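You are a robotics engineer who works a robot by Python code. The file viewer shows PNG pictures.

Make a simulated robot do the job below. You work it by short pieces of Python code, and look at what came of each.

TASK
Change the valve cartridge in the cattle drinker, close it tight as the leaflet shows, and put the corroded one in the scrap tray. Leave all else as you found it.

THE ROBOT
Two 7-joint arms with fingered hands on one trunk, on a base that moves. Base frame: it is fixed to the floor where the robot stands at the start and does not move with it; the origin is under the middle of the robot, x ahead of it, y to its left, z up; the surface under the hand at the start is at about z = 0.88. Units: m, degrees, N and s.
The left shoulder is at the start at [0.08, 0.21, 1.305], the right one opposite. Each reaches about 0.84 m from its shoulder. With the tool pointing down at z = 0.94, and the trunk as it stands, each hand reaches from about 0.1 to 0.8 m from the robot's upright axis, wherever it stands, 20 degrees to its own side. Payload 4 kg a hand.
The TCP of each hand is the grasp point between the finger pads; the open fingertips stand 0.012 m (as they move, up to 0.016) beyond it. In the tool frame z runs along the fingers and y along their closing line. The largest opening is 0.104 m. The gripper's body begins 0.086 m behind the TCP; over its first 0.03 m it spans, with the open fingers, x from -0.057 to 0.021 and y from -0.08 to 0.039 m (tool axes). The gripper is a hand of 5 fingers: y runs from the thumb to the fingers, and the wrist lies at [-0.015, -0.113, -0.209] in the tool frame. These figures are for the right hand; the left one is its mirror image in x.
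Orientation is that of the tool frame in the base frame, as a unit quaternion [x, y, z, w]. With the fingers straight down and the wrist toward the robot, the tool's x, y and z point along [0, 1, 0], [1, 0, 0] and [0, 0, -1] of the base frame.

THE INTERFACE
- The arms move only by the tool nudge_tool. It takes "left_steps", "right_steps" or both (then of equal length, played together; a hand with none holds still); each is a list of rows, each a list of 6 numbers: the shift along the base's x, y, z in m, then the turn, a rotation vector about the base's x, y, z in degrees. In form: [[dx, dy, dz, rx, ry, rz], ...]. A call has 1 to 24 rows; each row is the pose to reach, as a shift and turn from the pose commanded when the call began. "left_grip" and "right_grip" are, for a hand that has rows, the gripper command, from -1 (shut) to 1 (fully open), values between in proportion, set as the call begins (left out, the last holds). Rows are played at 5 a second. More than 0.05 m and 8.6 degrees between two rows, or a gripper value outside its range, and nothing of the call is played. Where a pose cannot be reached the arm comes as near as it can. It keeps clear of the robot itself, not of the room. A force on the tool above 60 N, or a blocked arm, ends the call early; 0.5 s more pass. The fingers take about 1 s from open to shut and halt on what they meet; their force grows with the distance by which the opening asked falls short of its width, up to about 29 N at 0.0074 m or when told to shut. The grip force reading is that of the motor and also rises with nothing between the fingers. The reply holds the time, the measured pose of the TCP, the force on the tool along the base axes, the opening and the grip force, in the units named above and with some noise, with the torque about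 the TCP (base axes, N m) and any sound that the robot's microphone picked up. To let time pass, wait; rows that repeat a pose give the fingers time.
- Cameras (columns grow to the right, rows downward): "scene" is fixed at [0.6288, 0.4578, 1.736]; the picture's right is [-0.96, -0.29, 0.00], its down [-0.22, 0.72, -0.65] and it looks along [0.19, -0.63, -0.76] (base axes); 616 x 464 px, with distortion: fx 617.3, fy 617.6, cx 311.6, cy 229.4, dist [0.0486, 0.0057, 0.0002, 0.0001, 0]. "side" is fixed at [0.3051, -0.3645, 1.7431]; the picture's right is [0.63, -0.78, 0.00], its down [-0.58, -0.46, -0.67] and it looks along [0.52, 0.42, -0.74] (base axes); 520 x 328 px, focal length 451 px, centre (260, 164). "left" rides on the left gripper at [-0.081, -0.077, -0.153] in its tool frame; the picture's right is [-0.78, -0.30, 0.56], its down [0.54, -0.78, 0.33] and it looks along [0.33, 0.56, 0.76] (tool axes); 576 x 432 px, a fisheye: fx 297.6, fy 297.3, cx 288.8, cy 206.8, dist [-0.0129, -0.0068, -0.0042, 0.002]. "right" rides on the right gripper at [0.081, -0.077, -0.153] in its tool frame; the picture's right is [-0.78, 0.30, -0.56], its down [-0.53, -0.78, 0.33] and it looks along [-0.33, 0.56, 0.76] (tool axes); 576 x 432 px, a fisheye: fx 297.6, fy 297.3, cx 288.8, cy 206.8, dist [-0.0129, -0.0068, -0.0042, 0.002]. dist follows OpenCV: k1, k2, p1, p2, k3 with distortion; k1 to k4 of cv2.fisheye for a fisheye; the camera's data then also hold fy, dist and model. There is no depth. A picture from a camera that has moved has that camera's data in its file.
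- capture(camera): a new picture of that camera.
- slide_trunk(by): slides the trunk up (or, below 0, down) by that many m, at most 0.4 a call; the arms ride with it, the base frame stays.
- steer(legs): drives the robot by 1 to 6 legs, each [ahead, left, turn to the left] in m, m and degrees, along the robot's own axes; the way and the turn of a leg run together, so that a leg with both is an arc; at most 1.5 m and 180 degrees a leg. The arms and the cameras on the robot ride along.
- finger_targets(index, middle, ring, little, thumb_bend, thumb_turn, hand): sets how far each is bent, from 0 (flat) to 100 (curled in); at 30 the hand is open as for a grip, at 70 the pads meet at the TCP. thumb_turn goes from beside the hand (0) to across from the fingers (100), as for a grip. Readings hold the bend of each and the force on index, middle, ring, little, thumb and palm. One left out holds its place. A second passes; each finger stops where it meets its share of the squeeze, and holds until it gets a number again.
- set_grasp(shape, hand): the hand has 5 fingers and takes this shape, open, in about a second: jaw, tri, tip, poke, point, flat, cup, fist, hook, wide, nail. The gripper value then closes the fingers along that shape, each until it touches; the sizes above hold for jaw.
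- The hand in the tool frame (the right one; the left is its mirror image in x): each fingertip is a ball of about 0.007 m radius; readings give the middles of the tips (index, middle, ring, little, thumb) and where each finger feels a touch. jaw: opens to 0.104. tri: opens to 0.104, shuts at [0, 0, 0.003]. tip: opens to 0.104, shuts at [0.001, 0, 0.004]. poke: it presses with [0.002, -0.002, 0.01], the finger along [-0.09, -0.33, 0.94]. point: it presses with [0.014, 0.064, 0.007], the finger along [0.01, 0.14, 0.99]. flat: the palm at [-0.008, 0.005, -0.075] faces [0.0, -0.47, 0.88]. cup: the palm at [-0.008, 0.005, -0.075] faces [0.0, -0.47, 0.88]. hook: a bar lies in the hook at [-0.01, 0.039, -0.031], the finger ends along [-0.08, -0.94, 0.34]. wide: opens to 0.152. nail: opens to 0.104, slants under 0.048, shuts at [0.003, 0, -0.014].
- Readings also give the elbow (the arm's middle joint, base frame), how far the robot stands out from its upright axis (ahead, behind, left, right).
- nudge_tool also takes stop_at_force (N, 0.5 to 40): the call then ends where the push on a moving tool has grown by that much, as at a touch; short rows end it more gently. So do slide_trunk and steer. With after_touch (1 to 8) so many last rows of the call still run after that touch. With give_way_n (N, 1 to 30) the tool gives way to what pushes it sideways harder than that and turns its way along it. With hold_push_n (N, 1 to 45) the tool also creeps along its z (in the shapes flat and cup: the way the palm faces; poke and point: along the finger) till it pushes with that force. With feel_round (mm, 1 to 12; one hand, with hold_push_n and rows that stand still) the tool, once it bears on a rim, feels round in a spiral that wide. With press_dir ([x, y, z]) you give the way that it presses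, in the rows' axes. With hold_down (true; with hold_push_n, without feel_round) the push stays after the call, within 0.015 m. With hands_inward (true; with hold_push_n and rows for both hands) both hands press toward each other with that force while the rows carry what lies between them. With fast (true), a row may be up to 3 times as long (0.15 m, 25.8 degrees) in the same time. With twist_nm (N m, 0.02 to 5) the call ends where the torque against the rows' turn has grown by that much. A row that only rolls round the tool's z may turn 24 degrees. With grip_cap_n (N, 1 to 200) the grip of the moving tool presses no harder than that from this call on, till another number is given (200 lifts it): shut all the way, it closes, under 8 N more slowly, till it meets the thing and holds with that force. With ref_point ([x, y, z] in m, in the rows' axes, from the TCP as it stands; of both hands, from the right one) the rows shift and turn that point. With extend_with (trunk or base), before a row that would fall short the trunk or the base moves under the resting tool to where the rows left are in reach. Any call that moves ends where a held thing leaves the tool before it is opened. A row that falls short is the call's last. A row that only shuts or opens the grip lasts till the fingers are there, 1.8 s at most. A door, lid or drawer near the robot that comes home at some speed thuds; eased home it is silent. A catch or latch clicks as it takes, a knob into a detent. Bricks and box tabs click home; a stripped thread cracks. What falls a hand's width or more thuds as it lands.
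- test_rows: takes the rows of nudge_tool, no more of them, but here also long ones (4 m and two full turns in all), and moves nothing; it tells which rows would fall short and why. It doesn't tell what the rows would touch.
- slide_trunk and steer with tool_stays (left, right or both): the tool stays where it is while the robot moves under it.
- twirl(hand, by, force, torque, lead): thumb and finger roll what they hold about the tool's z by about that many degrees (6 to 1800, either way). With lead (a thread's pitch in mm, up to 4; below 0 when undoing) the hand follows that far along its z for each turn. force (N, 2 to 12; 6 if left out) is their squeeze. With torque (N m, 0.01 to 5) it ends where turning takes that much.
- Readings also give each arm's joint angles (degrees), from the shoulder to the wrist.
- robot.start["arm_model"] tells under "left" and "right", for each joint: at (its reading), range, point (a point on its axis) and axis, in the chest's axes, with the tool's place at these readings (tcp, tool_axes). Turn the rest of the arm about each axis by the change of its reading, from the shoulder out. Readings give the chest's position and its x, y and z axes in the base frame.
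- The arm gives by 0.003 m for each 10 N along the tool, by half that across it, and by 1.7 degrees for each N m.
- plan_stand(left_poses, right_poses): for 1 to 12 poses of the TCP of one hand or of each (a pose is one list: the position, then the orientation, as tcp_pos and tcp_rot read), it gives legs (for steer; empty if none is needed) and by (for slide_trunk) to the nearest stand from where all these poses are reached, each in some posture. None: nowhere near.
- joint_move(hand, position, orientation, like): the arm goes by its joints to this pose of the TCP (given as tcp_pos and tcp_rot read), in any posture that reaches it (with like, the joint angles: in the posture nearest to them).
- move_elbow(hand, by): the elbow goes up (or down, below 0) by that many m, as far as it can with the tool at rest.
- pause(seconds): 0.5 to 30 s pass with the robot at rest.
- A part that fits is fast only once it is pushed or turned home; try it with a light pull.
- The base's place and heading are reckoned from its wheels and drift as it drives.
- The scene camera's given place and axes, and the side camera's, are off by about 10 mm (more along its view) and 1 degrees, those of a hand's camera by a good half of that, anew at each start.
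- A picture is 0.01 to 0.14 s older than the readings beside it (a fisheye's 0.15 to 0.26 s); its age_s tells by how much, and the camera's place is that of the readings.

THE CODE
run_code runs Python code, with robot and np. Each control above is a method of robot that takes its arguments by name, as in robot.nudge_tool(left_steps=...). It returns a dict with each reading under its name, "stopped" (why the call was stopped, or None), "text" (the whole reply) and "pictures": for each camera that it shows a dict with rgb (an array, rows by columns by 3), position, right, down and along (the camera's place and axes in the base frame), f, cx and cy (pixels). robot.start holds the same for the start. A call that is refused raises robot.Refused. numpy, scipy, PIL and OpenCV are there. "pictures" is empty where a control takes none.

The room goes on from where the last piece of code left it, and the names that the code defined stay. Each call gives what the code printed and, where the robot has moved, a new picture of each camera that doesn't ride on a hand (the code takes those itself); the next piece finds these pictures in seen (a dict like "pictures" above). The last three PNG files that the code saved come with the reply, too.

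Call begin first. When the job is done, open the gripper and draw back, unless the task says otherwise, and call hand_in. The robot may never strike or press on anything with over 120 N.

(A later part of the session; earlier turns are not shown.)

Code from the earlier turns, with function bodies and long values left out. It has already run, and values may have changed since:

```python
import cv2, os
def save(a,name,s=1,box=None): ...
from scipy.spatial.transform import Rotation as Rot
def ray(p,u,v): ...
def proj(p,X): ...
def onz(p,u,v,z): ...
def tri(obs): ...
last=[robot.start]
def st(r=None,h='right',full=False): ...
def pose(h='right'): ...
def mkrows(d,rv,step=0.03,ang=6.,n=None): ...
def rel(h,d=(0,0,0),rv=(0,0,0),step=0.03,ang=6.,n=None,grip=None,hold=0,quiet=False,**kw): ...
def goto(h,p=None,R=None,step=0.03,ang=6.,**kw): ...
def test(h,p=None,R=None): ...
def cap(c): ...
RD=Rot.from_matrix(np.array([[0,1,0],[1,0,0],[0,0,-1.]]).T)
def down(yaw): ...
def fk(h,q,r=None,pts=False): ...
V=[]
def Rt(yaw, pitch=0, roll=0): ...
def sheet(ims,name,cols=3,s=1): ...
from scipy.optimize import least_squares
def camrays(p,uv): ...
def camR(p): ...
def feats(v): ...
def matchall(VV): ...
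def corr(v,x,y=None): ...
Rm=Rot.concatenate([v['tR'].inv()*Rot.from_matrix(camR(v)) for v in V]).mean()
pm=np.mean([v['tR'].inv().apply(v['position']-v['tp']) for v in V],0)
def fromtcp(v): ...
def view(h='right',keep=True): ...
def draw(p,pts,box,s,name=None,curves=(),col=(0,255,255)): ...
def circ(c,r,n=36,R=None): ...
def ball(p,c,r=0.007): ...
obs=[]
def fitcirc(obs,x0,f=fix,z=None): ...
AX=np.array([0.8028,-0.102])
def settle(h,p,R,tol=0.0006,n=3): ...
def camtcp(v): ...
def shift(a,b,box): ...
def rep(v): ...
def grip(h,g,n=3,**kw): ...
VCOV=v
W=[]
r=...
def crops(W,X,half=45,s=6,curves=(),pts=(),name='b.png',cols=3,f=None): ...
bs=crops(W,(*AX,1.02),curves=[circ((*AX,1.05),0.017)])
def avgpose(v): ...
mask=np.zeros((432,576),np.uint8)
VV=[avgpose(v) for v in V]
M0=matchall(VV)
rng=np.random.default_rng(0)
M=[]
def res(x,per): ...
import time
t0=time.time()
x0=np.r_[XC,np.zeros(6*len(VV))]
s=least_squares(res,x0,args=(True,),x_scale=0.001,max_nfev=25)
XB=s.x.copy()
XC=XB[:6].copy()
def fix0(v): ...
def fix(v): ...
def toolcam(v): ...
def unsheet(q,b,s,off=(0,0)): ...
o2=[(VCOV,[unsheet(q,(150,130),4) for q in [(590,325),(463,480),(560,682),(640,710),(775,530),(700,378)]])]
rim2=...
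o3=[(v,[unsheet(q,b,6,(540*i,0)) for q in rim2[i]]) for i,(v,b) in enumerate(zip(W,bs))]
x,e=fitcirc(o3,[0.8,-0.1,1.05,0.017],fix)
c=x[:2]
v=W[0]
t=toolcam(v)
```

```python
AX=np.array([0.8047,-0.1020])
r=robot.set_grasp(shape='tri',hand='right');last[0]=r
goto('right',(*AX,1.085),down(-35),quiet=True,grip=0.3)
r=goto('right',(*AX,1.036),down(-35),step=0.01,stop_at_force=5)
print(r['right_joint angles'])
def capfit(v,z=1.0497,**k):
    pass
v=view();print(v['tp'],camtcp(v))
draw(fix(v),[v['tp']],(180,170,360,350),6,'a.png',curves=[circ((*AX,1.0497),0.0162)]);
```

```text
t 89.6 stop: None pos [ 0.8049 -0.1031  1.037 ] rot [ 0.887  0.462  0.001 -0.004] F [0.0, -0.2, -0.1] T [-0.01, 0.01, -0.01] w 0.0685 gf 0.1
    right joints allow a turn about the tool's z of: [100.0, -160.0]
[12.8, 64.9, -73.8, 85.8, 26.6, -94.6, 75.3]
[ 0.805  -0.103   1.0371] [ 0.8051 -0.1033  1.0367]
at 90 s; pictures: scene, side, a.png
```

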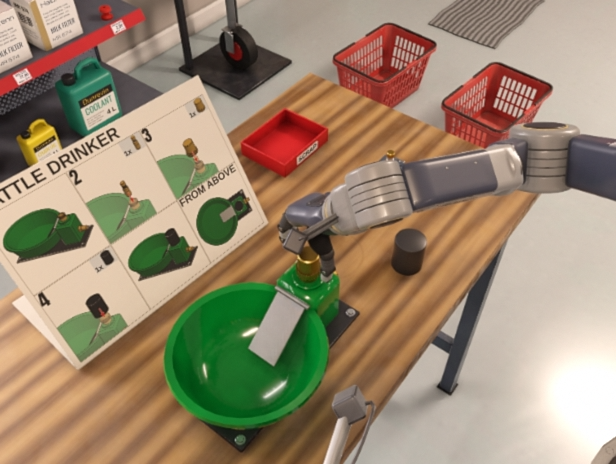

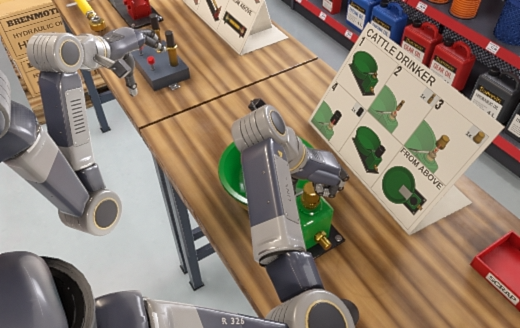

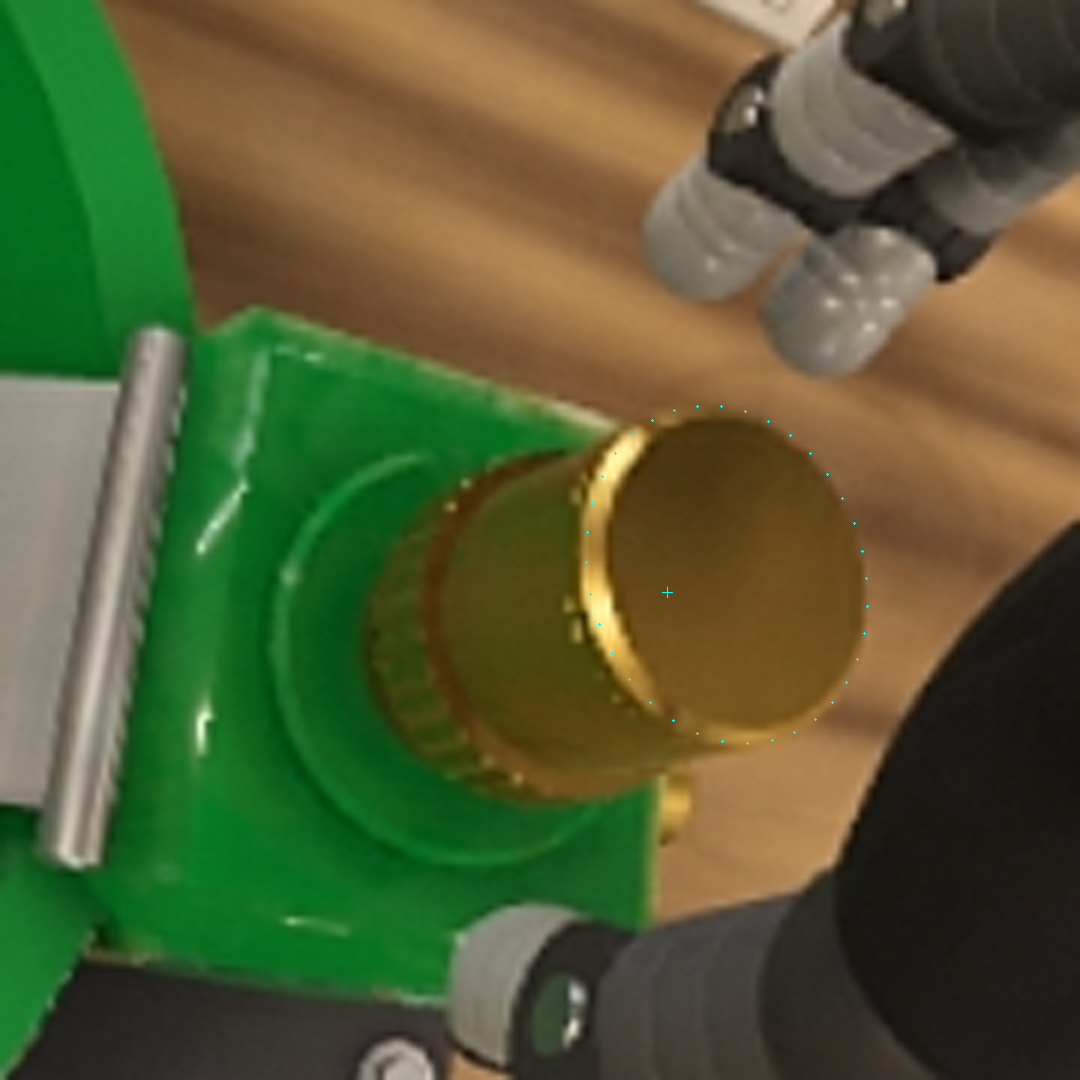

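```python
VCAP0=v
def avgcap(c,n=6):
    a=[]
    for i in range(n):
        robot.pause(seconds=0.5); p=robot.capture(camera=c)['pictures'][c]; a.append(p['rgb'].astype(float))
    p=dict(p);p['rgb']=np.mean(a,0).round().astype(np.uint8);return p
goto('right',(*AX,1.09),down(-35),quiet=True)
goto('right',(0.76,-0.25,1.09),down(0),quiet=True)
REF_scene=avgcap('scene');REF_side=avgcap('side');REF_hand=view()
sheet([cv2.resize(REF_scene['rgb'][235:305,275:345],None,fx=10,fy=10,interpolation=cv2.INTER_CUBIC),cv2.resize(REF_side['rgb'][165:235,275:345],None,fx=10,fy=10,interpolation=cv2.INTER_CUBIC)],'a.png',2)
goto('right',(*AX,1.09),down(-35),quiet=True)
r=goto('right',(*AX,1.036),down(-35),step=0.01,stop_at_force=5)
r=grip('right',-1,n=6,grip_cap_n=200)
v=view();print(last[0]['right_mean force'],last[0]['right_ft_torque'])
draw(fix(v),[v['tp']],(180,170,360,350),6,'b.png',curves=[circ((*AX,1.0497),0.0162)]);
```

```text
t 103.2 stop: None pos [ 0.8034 -0.1015  1.037 ] rot [ 0.887  0.462 -0.002  0.002] F [0.2, -0.6, 0.1] T [-0.02, -0.02, 0.01] w 0.0685 gf 0.0
    right joints allow a turn about the tool's z of: [100.0, -170.0]
t 106.7 stop: None pos [ 0.8027 -0.1005  1.0366] rot [ 0.886  0.464 -0.002  0.002] F [-0.2, 1.9, 0.8] T [0.01, 0.01, 0.08] w 0.0223 gf 29.1
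    right joints allow a turn about the tool's z of: [100.0, -170.0]
   tips [[0.0085, 0.0213, 0.0035], [-0.01, 0.0202, 0.0039], [-0.0253, -0.0055, -0.0648], [-0.0367, -0.0059, -0.07], [-0.0004, -0.0182, 0.0025]] ff [14.5, 13.0, 0.0, 0.0, 28.3, 0.0] [('right_touch', [[0.0063, 0.0181, 0.0038], [-0.0083, 0.0167, 0.0035], None, None, [-0.0003, -0.0138, 0.0022]])]
[-0.05, 1.52, -0.03] [-0.03, 0.0, 0.04]
at 107 s; pictures: scene, side, a.png, b.png
```

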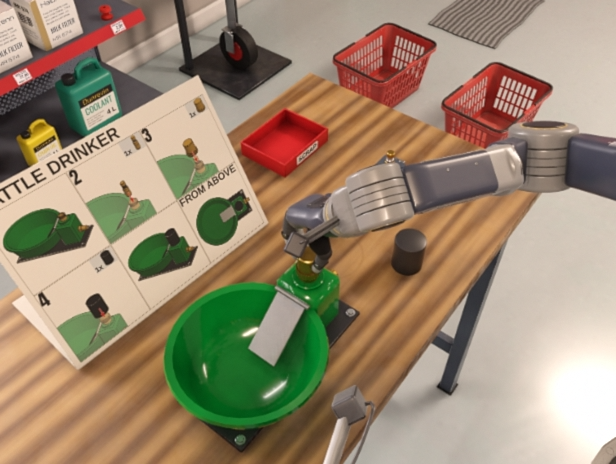

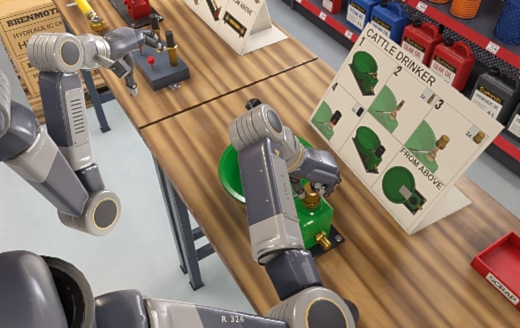

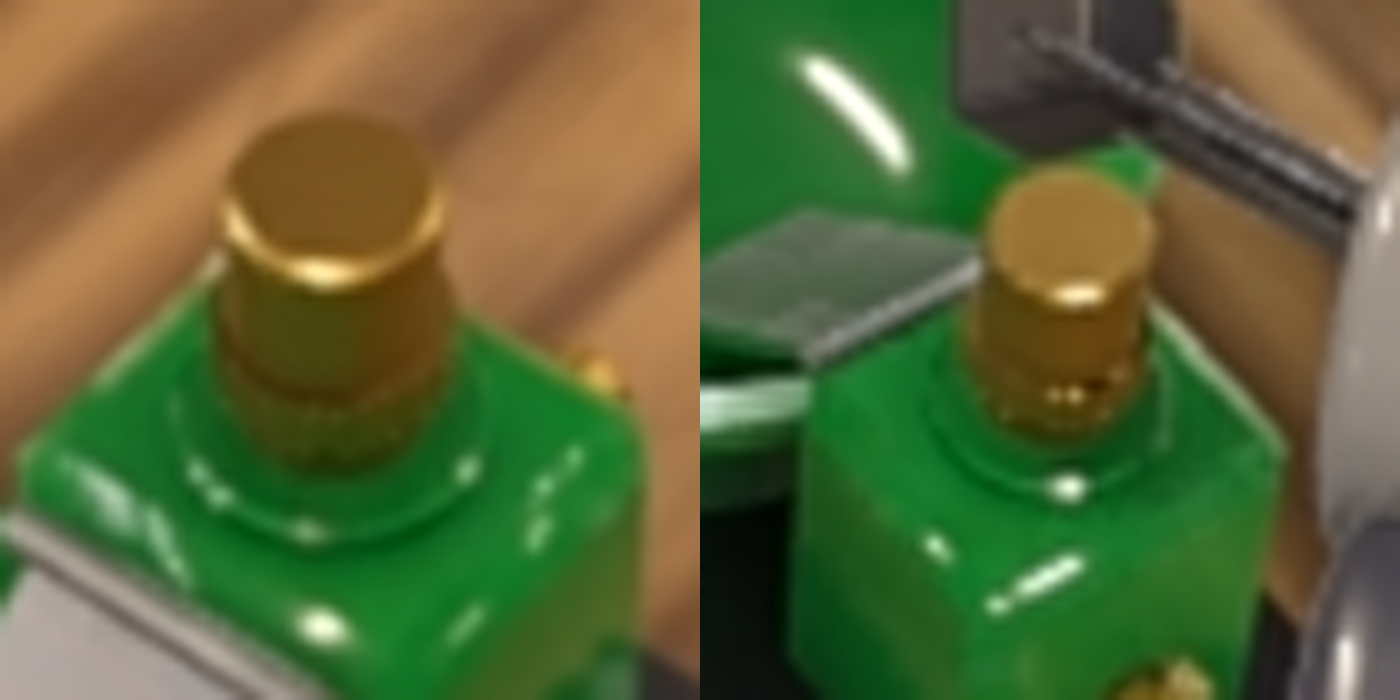

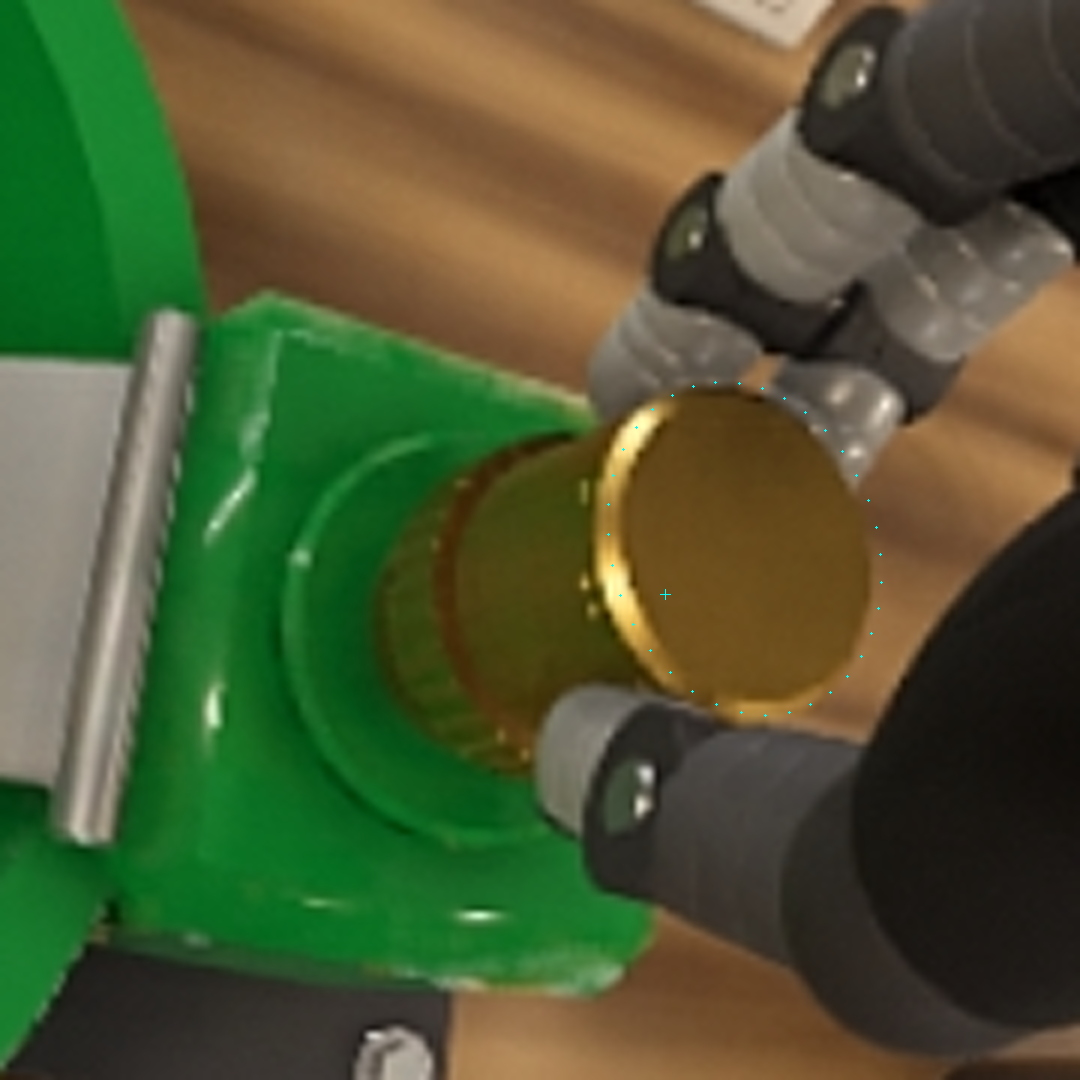

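```python
def yaw(h='right'):
    R=pose(h)[1]*RD.inv();return R.as_euler('zyx',degrees=True)[0]
def axis_tool(r=None,rad=0.0162,n=None):
    r=r or last[0];T=[np.array(t) for t in r['right_touch'] if t is not None]
    s=least_squares(lambda x:[np.linalg.norm(t[:2]-x)-rad for t in T],[0,0.001],x_scale=0.001);return s.x
ct=np.array([0.0003,0.0026,0])
log=[]
def turn(deg,dz=0,n=None,ct=ct,hold=2,**kw):
    ref=pose()[1].apply(ct)
    r=rel('right',(0,0,dz),(0,0,deg),ang=6,n=n,hold=hold,quiet=True,ref_point=list(map(float,ref)),**kw)
    heard=[l for l in r['text'].split('\n') if 'heard' in l]
    print(f"yaw {yaw():.1f}",np.array(r['right_tcp_pos']),'F',r.get('right_mean force',r['right_ft_force']),'T',r['right_ft_torque'],'w',r['right_gripper_width'],'ff',r['right_finger forces'],heard)
    return r
ims=[]
for i in range(6):
    r=turn(4,n=2,twist_nm=1.0)
    v=view(keep=False);ims.append(draw(fix(v),[],(220,220,340,320),5))
    if r['stopped']: break
sheet(ims,'a.png',3)
```

```text
yaw -31.1 [ 0.8025 -0.1005  1.0381] F [-0.79, 1.19, -0.18] T [0.05, 0.02, 0.04] w 0.0222 ff [14.5, 12.7, 0.0, 0.1, 28.5, 0.1] []
yaw -27.1 [ 0.8023 -0.1026  1.0388] F [-1.96, 2.93, 0.05] T [0.04, 0.01, -0.09] w 0.0214 ff [14.6, 12.3, 0.1, 0.0, 28.9, 0.0] []
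yaw -23.3 [ 0.8022 -0.1024  1.039 ] F [0.44, 2.63, -2.35] T [-0.01, -0.02, -0.13] w 0.0221 ff [14.4, 13.2, 0.1, 0.0, 26.8, 0.0] []
yaw -19.4 [ 0.8024 -0.1025  1.039 ] F [0.56, 3.98, -1.02] T [-0.05, -0.03, -0.07] w 0.0215 ff [15.3, 16.1, 0.0, 0.0, 28.5, 0.1] []
yaw -15.4 [ 0.8025 -0.1024  1.039 ] F [0.7, 4.39, -0.61] T [-0.05, -0.03, -0.08] w 0.0213 ff [15.5, 16.3, 0.0, 0.0, 28.4, 0.1] []
yaw -11.2 [ 0.8025 -0.1023  1.039 ] F [1.21, 3.8, -0.81] T [0.02, -0.05, -0.08] w 0.0213 ff [15.2, 16.6, 0.0, 0.0, 28.1, 0.0] []
at 116 s; pictures: scene, side, a.png
```

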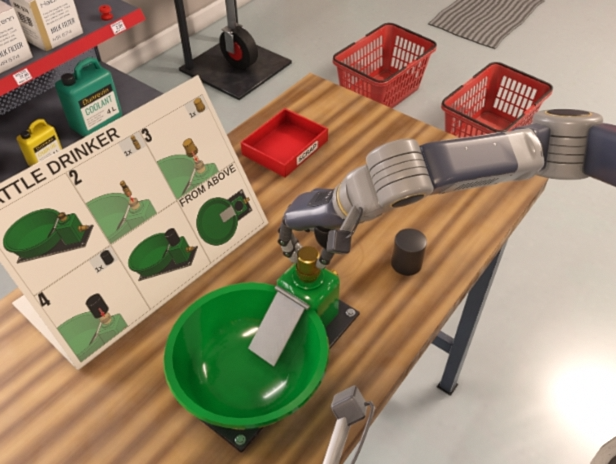

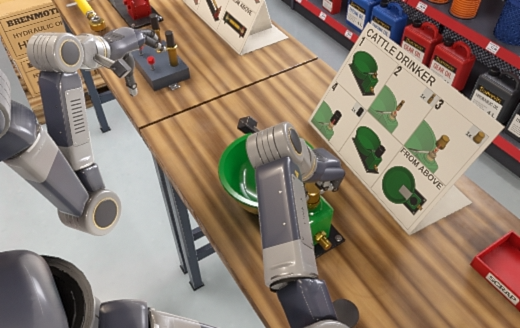

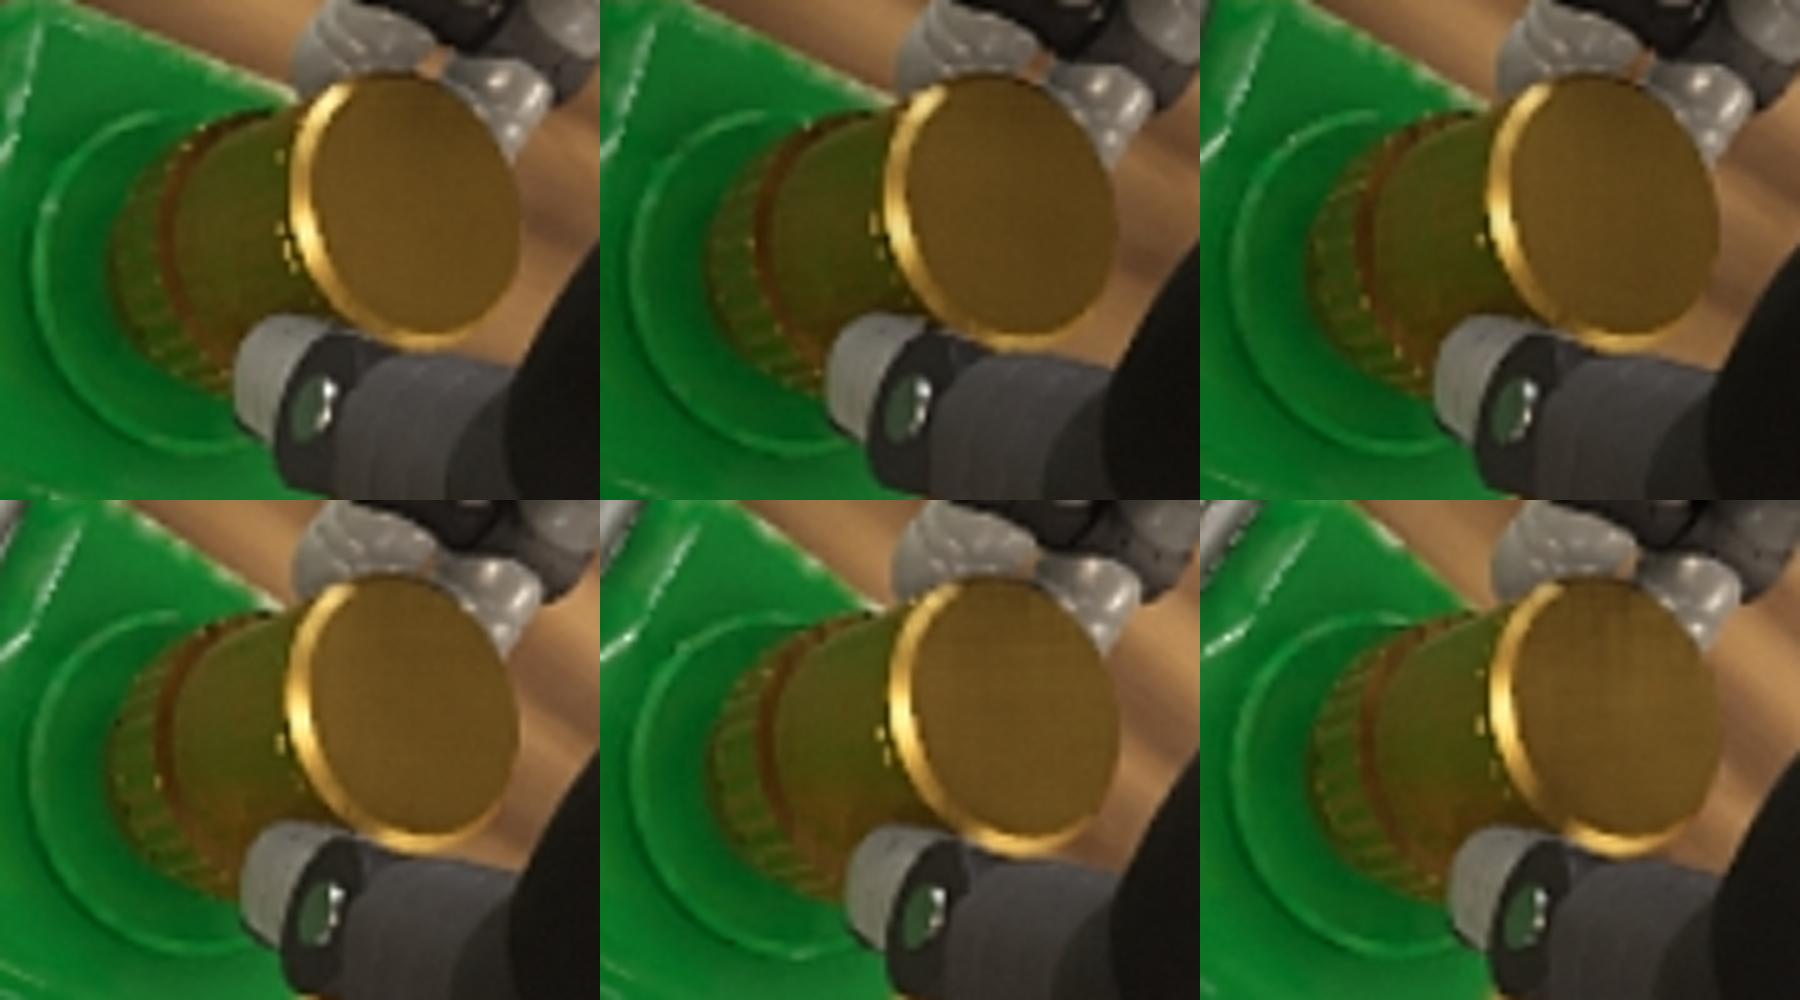

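```python
ims=[]
for i in range(6):
    r=turn(5 if i<3 else 15,n=3,twist_nm=1.0)
    print('    ',r['right_fingertips'][:2],r['right_fingertips'][4])
    v=view(keep=False);ims.append(draw(fix(v),[],(220,220,340,320),5))
    if r['stopped']: break
sheet(ims,'a.png',3)
```

```text
yaw -5.8 [ 0.8027 -0.1025  1.0392] F [0.84, 4.44, -0.57] T [0.01, -0.03, 0.01] w 0.0206 ff [15.1, 14.5, 0.0, 0.0, 25.7, 0.0] []
     [[0.0091, 0.02, 0.0048], [-0.0086, 0.0201, 0.0044]] [-0.0025, -0.0184, 0.0026]
yaw -1.1 [ 0.8043 -0.1033  1.0388] F [-0.48, 2.52, -2.25] T [-0.02, -0.03, 0.01] w 0.0206 ff [15.3, 13.2, 0.0, 0.0, 26.2, 0.0] []
     [[0.0091, 0.0211, 0.0042], [-0.0086, 0.0201, 0.0044]] [0.0013, -0.0191, 0.0034]
yaw 3.6 [ 0.8039 -0.105   1.0388] F [-1.03, 2.66, -0.29] T [-0.03, 0.01, -0.06] w 0.0208 ff [15.4, 13.3, 0.0, 0.1, 26.6, 0.0] []
     [[0.0091, 0.0211, 0.0042], [-0.009, 0.0189, 0.0034]] [0.002, -0.0189, 0.0032]
yaw 19.1 [ 0.8043 -0.1054  1.0389] F [1.38, 3.95, -1.67] T [-0.02, -0.04, -0.03] w 0.0205 ff [15.2, 13.9, 0.0, 0.0, 25.5, 0.0] []
     [[0.0098, 0.0194, 0.0042], [-0.0077, 0.0192, 0.0041]] [0.0013, -0.0175, 0.0037]
yaw 34.1 [ 0.8035 -0.1043  1.0384] F [2.88, 4.73, -0.97] T [0.05, -0.06, -0.05] w 0.0207 ff [16.0, 15.3, 0.0, 0.1, 24.5, 0.1] []
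     [[0.0097, 0.0208, 0.0042], [-0.0077, 0.0201, 0.0034]] [0.0013, -0.0175, 0.0037]
yaw 49.0 [ 0.8037 -0.1052  1.0383] F [0.81, 4.39, -1.28] T [0.03, -0.04, 0.02] w 0.0207 ff [15.6, 15.0, 0.0, 0.0, 25.1, 0.0] []
     [[0.0097, 0.0208, 0.0042], [-0.0077, 0.0201, 0.0034]] [0.0013, -0.0175, 0.0037]
at 126 s; pictures: scene, side, a.png
```

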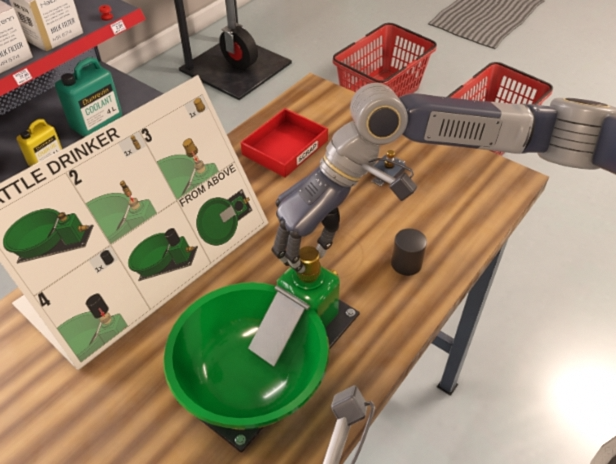

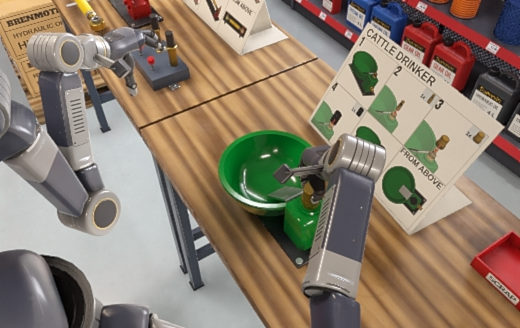

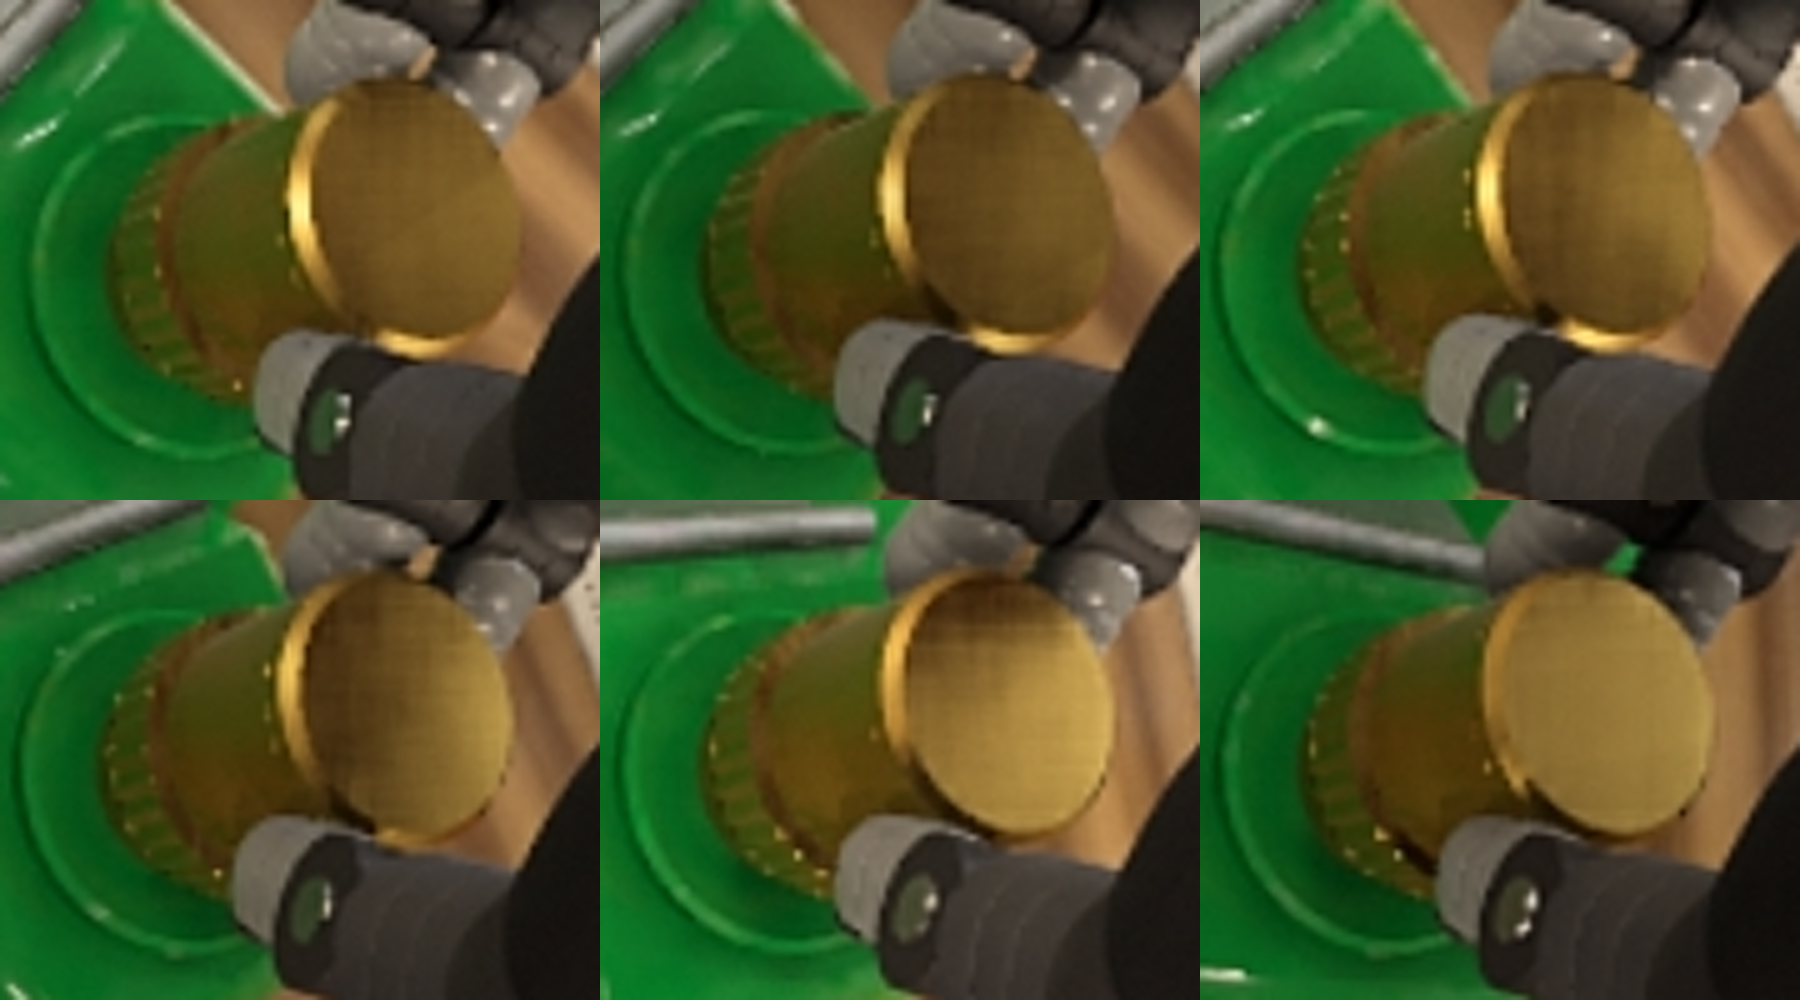

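```python
tot=yaw()+35
def pulltest(dz=0.004):
    z0=pose()[0][2]
    r=robot.nudge_tool(right_steps=mkrows((0,0,dz),(0,0,0),n=4)+[[0,0,dz,0,0,0]]*2,stop_at_force=3.5);last[0]=r
    print('   pull: dz',round(r['right_tcp_pos'][2]-z0,4),'stopped',bool(r['stopped']),r.get('right_mean force',r['right_ft_force']))
    return not r['stopped']
def regrip(y,z,g=14):
    robot.nudge_tool(right_steps=[[0]*6]*2,right_grip=0.1)
    last[0]=robot.pause(seconds=0.5)
    goto('right',(*AX,z),down(y),quiet=True,ang=8,hold=1)
    r=robot.nudge_tool(right_steps=[[0]*6]*4,right_grip=-1,grip_cap_n=g);last[0]=r
    c=axis_tool(r);print('regrip',np.array(r['right_tcp_pos']),'axis in tool',c,'F',r.get('right_mean force'),'w',r['right_gripper_width'])
    return np.r_[c,0]
r=turn(21,twist_nm=0.5);tot+=21
ct=regrip(-45,1.038)
for i in range(2):
    r=turn(58,dz=0.0004,ct=ct,twist_nm=0.5);tot+=58
    free=pulltest()
    if free: break
print('total',tot)
v=view(keep=False);draw(fix(v),[],(180,170,360,350),6,'b.png',curves=[circ((*AX,1.0497),0.0162)]);
```

```text
yaw 70.0 [ 0.8041 -0.1053  1.0382] F [-0.13, 5.02, -0.22] T [0.04, -0.05, -0.02] w 0.0207 ff [15.6, 15.3, 0.0, 0.0, 24.4, 0.0] []
regrip [ 0.8044 -0.1029  1.0387] axis in tool [ 0.0007 -0.001 ] F [0.39, -0.25, 0.12] w 0.0256
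yaw 12.8 [ 0.8062 -0.1019  1.039 ] F [4.16, 1.02, 0.77] T [0.01, -0.05, -0.06] w 0.0244 ff [7.5, 9.6, 0.0, 0.1, 11.1, 0.0] []
   pull: dz 0.0003 stopped True [3.9, 0.1, -1.2]
yaw 71.1 [ 0.8063 -0.102   1.0401] F [-0.88, 0.85, -1.9] T [-0.01, -0.01, -0.04] w 0.0244 ff [7.1, 8.1, 0.1, 0.0, 12.4, 0.1] []
   pull: dz 0.0001 stopped True [2.3, 0.1, -1.9]
total 220.8886164470115
at 144 s; pictures: scene, side, b.png
```

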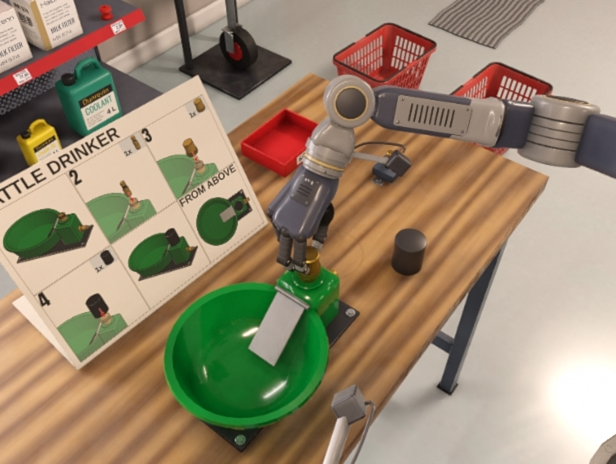

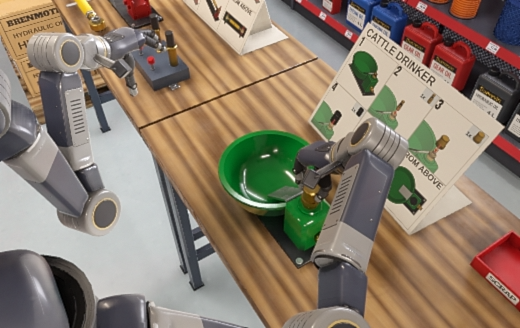

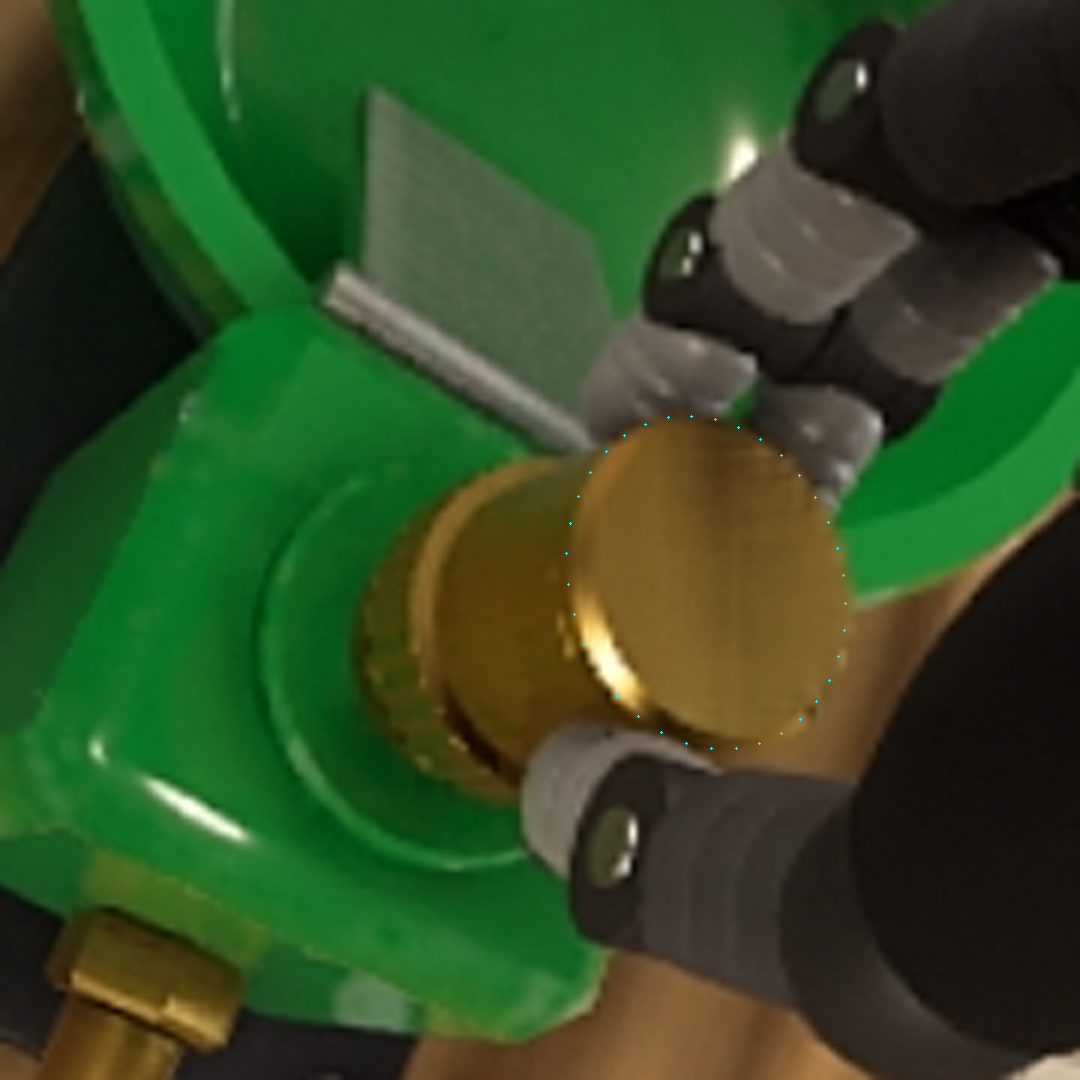

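```python
def unscrew(ns):
    global tot,ct
    for k in range(ns):
        ct=regrip(-45,1.038+tot/360*0.0012)*0.7
        for i in range(2):
            r=turn(58,dz=0.0003,ct=ct,twist_nm=0.5);tot+=58
            if pulltest(): return True
    return False
free=unscrew(4)
print('total',tot,free)
v=view(keep=False);draw(fix(v),[],(180,170,360,350),6,'b.png',curves=[circ((*AX,1.0497),0.0162)]);
```

```text
regrip [ 0.8042 -0.1038  1.0388] axis in tool [ 0.002  -0.0009] F [0.4, -0.32, 0.06] w 0.0237
yaw 12.7 [ 0.807  -0.1049  1.0394] F [0.42, 1.62, 0.29] T [0.05, -0.04, -0.03] w 0.0243 ff [8.7, 4.9, 0.0, 0.0, 12.8, 0.1] []
   pull: dz 0.0002 stopped True [1.9, 1.9, 0.2]
yaw 71.0 [ 0.8055 -0.1011  1.0403] F [1.3, 1.6, -0.23] T [0.0, -0.03, -0.08] w 0.0244 ff [9.1, 7.5, 0.0, 0.0, 11.7, 0.0] []
   pull: dz 0.0002 stopped True [-0.6, -0.6, -1.7]
regrip [ 0.8031 -0.1005  1.0385] axis in tool [0.     0.0018] F [0.43, -0.31, 0.12] w 0.0265
yaw 12.9 [ 0.8034 -0.1021  1.0374] F [1.0, -0.78, 0.25] T [-0.02, -0.03, -0.03] w 0.0265 ff [6.4, 9.0, 0.0, 0.1, 12.1, 0.0] []
   pull: dz 0.0003 stopped True [-0.4, -1.4, 0.4]
yaw 71.0 [ 0.804  -0.1023  1.0393] F [0.23, -1.88, 1.07] T [0.01, 0.0, -0.01] w 0.0254 ff [7.4, 7.1, 0.1, 0.1, 14.1, 0.1] []
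   pull: dz 0.0002 stopped True [0.5, -1.0, -1.4]
regrip [ 0.8045 -0.104   1.0386] axis in tool [ 0.0014 -0.0003] F [-0.38, -0.08, 0.12] w 0.0248
yaw 13.1 [ 0.8056 -0.1033  1.038 ] F [0.8, -1.08, -0.2] T [-0.03, -0.04, -0.05] w 0.025 ff [6.9, 8.4, 0.0, 0.0, 13.4, 0.0] []
   pull: dz 0.0 stopped True [0.9, -1.8, 0.7]
yaw 71.0 [ 0.8076 -0.1021  1.0393] F [2.51, 0.13, -2.02] T [0.03, 0.01, -0.05] w 0.0231 ff [7.6, 8.0, 0.0, 0.0, 12.8, 0.0] []
   pull: dz 0.0001 stopped True [2.2, -0.7, -2.4]
regrip [ 0.8052 -0.1044  1.039 ] axis in tool [ 0.0011 -0.0012] F [0.47, -0.83, 0.03] w 0.024
yaw 13.6 [ 0.8061 -0.1042  1.0398] F [3.04, -0.3, -2.3] T [-0.02, -0.02, -0.04] w 0.0224 ff [8.5, 8.2, 0.1, 0.1, 12.4, 0.0] []
   pull: dz 0.0 stopped True [1.9, 0.2, 0.5]
yaw 71.2 [ 0.8069 -0.1002  1.0396] F [2.44, 0.15, -2.37] T [0.01, -0.04, -0.05] w 0.0228 ff [7.8, 7.5, 0.0, 0.1, 13.2, 0.0] []
   pull: dz 0.0 stopped True [1.9, -0.3, -1.7]
total 684.8886164470115 False
at 210 s; pictures: scene, side, b.png
```

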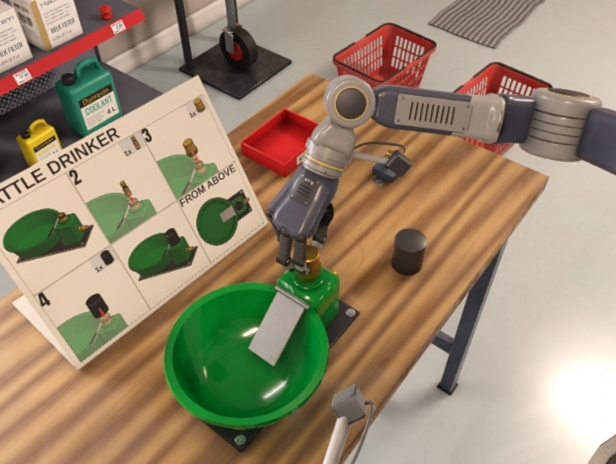

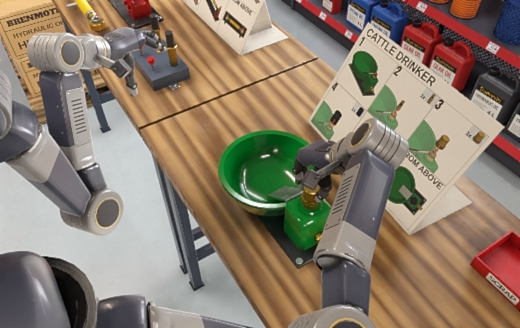

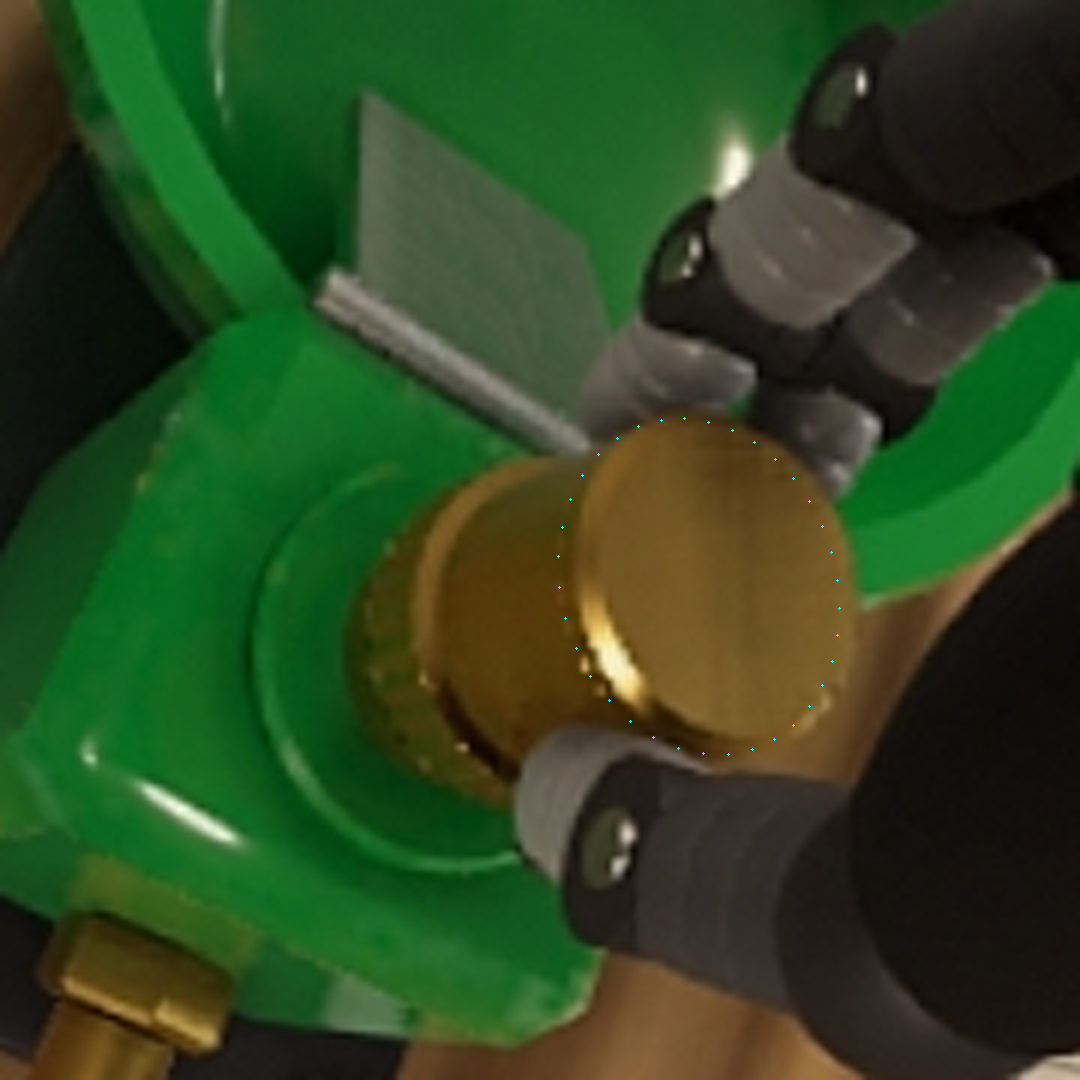

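```python
def pulltest(dz=0.004):
    z0=pose()[0][2]
    r=robot.nudge_tool(right_steps=mkrows((0,0,dz),(0,0,0),n=6)+[[0,0,dz,0,0,0]]*2,stop_at_force=5);last[0]=r
    print('   pull: dz',round(r['right_tcp_pos'][2]-z0,4),'stopped',(r['stopped'] or '')[:18],r.get('right_mean force',r['right_ft_force']),[l for l in r['text'].split('\n') if 'heard' in l])
    return not r['stopped']
def unscrew(ns):
    global tot,ct
    for k in range(ns):
        ct=regrip(-45,1.036+tot/360*0.0017)*0.7
        for i in range(2):
            r=turn(58,dz=0.0003,ct=ct,twist_nm=0.5);tot+=58
            if pulltest(): return True
    return False
free=unscrew(4)
print('total',tot,free)
v=view(keep=False);draw(fix(v),[],(180,170,360,350),6,'b.png',curves=[circ((*AX,1.0497),0.0162)]);
```

```text
regrip [ 0.8063 -0.1028  1.0393] axis in tool [-0.0026 -0.0013] F [0.49, -0.52, -0.03] w 0.0231
yaw 12.9 [ 0.8049 -0.101   1.0397] F [4.42, 0.47, -0.06] T [0.01, -0.06, -0.06] w 0.0229 ff [7.9, 8.7, 0.1, 0.0, 11.6, 0.0] []
   pull: dz 0.0003 stopped stopped in row 5 ( [4.3, -0.4, 0.3] []
yaw 70.8 [ 0.8039 -0.102   1.0395] F [3.42, 1.61, -0.2] T [0.06, -0.03, -0.03] w 0.0226 ff [7.3, 8.5, 0.1, 0.0, 12.4, 0.0] []
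   pull: dz 0.0001 stopped stopped in row 6 ( [4.2, 1.7, -0.7] []
regrip [ 0.8029 -0.1036  1.0414] axis in tool [0.0014 0.    ] F [0.43, -0.52, 0.11] w 0.0256
yaw 12.9 [ 0.8047 -0.1032  1.041 ] F [0.75, -1.52, 1.38] T [-0.02, -0.03, -0.04] w 0.0259 ff [6.5, 7.7, 0.1, 0.0, 12.8, 0.0] []
   pull: dz 0.0004 stopped stopped in row 6 ( [1.0, -0.4, -0.2] []
yaw 71.1 [ 0.8063 -0.1026  1.0427] F [1.16, -1.81, -1.56] T [0.0, -0.02, -0.05] w 0.0254 ff [5.7, 8.0, 0.1, 0.0, 12.5, 0.1] []
   pull: dz 0.0 stopped stopped in row 6 ( [-0.9, -1.1, -1.1] []
regrip [ 0.8053 -0.1027  1.0394] axis in tool [ 0.0008 -0.0003] F [0.14, -0.08, 0.07] w 0.0257
yaw 12.8 [ 0.8058 -0.1028  1.0397] F [0.57, -0.49, 0.45] T [0.0, 0.0, -0.04] w 0.0257 ff [4.2, 6.5, 0.0, 0.0, 9.6, 0.0] []
   pull: dz 0.0012 stopped stopped in row 7 ( [-0.6, -0.4, -1.6] []
yaw 70.5 [ 0.806  -0.1012  1.0407] F [-0.01, -1.62, -0.87] T [-0.05, -0.04, 0.01] w 0.0251 ff [4.6, 6.6, 0.0, 0.0, 10.6, 0.0] []
   pull: dz 0.0012 stopped stopped in row 7 ( [-0.7, -1.2, -1.8] []
regrip [ 0.8026 -0.1013  1.0406] axis in tool [0.0013 0.0021] F [0.13, 0.04, 0.2] w 0.0266
yaw 13.2 [ 0.8042 -0.1031  1.0402] F [-3.22, 1.01, -0.59] T [0.01, 0.0, -0.03] w 0.025 ff [6.1, 5.3, 0.1, 0.1, 13.7, 0.0] []
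   pull: dz 0.0003 stopped stopped in row 5 ( [-1.5, 2.1, -1.3] []
yaw 71.1 [ 0.806  -0.1051  1.0413] F [-2.21, 0.01, -0.2] T [0.02, 0.01, -0.04] w 0.025 ff [7.4, 6.1, 0.1, 0.0, 12.5, 0.0] []
   pull: dz 0.0003 stopped stopped in row 8 ( [-1.3, 0.21, -5.39] []
total 1148.8886164470114 False
at 279 s; pictures: scene, side, b.png
```

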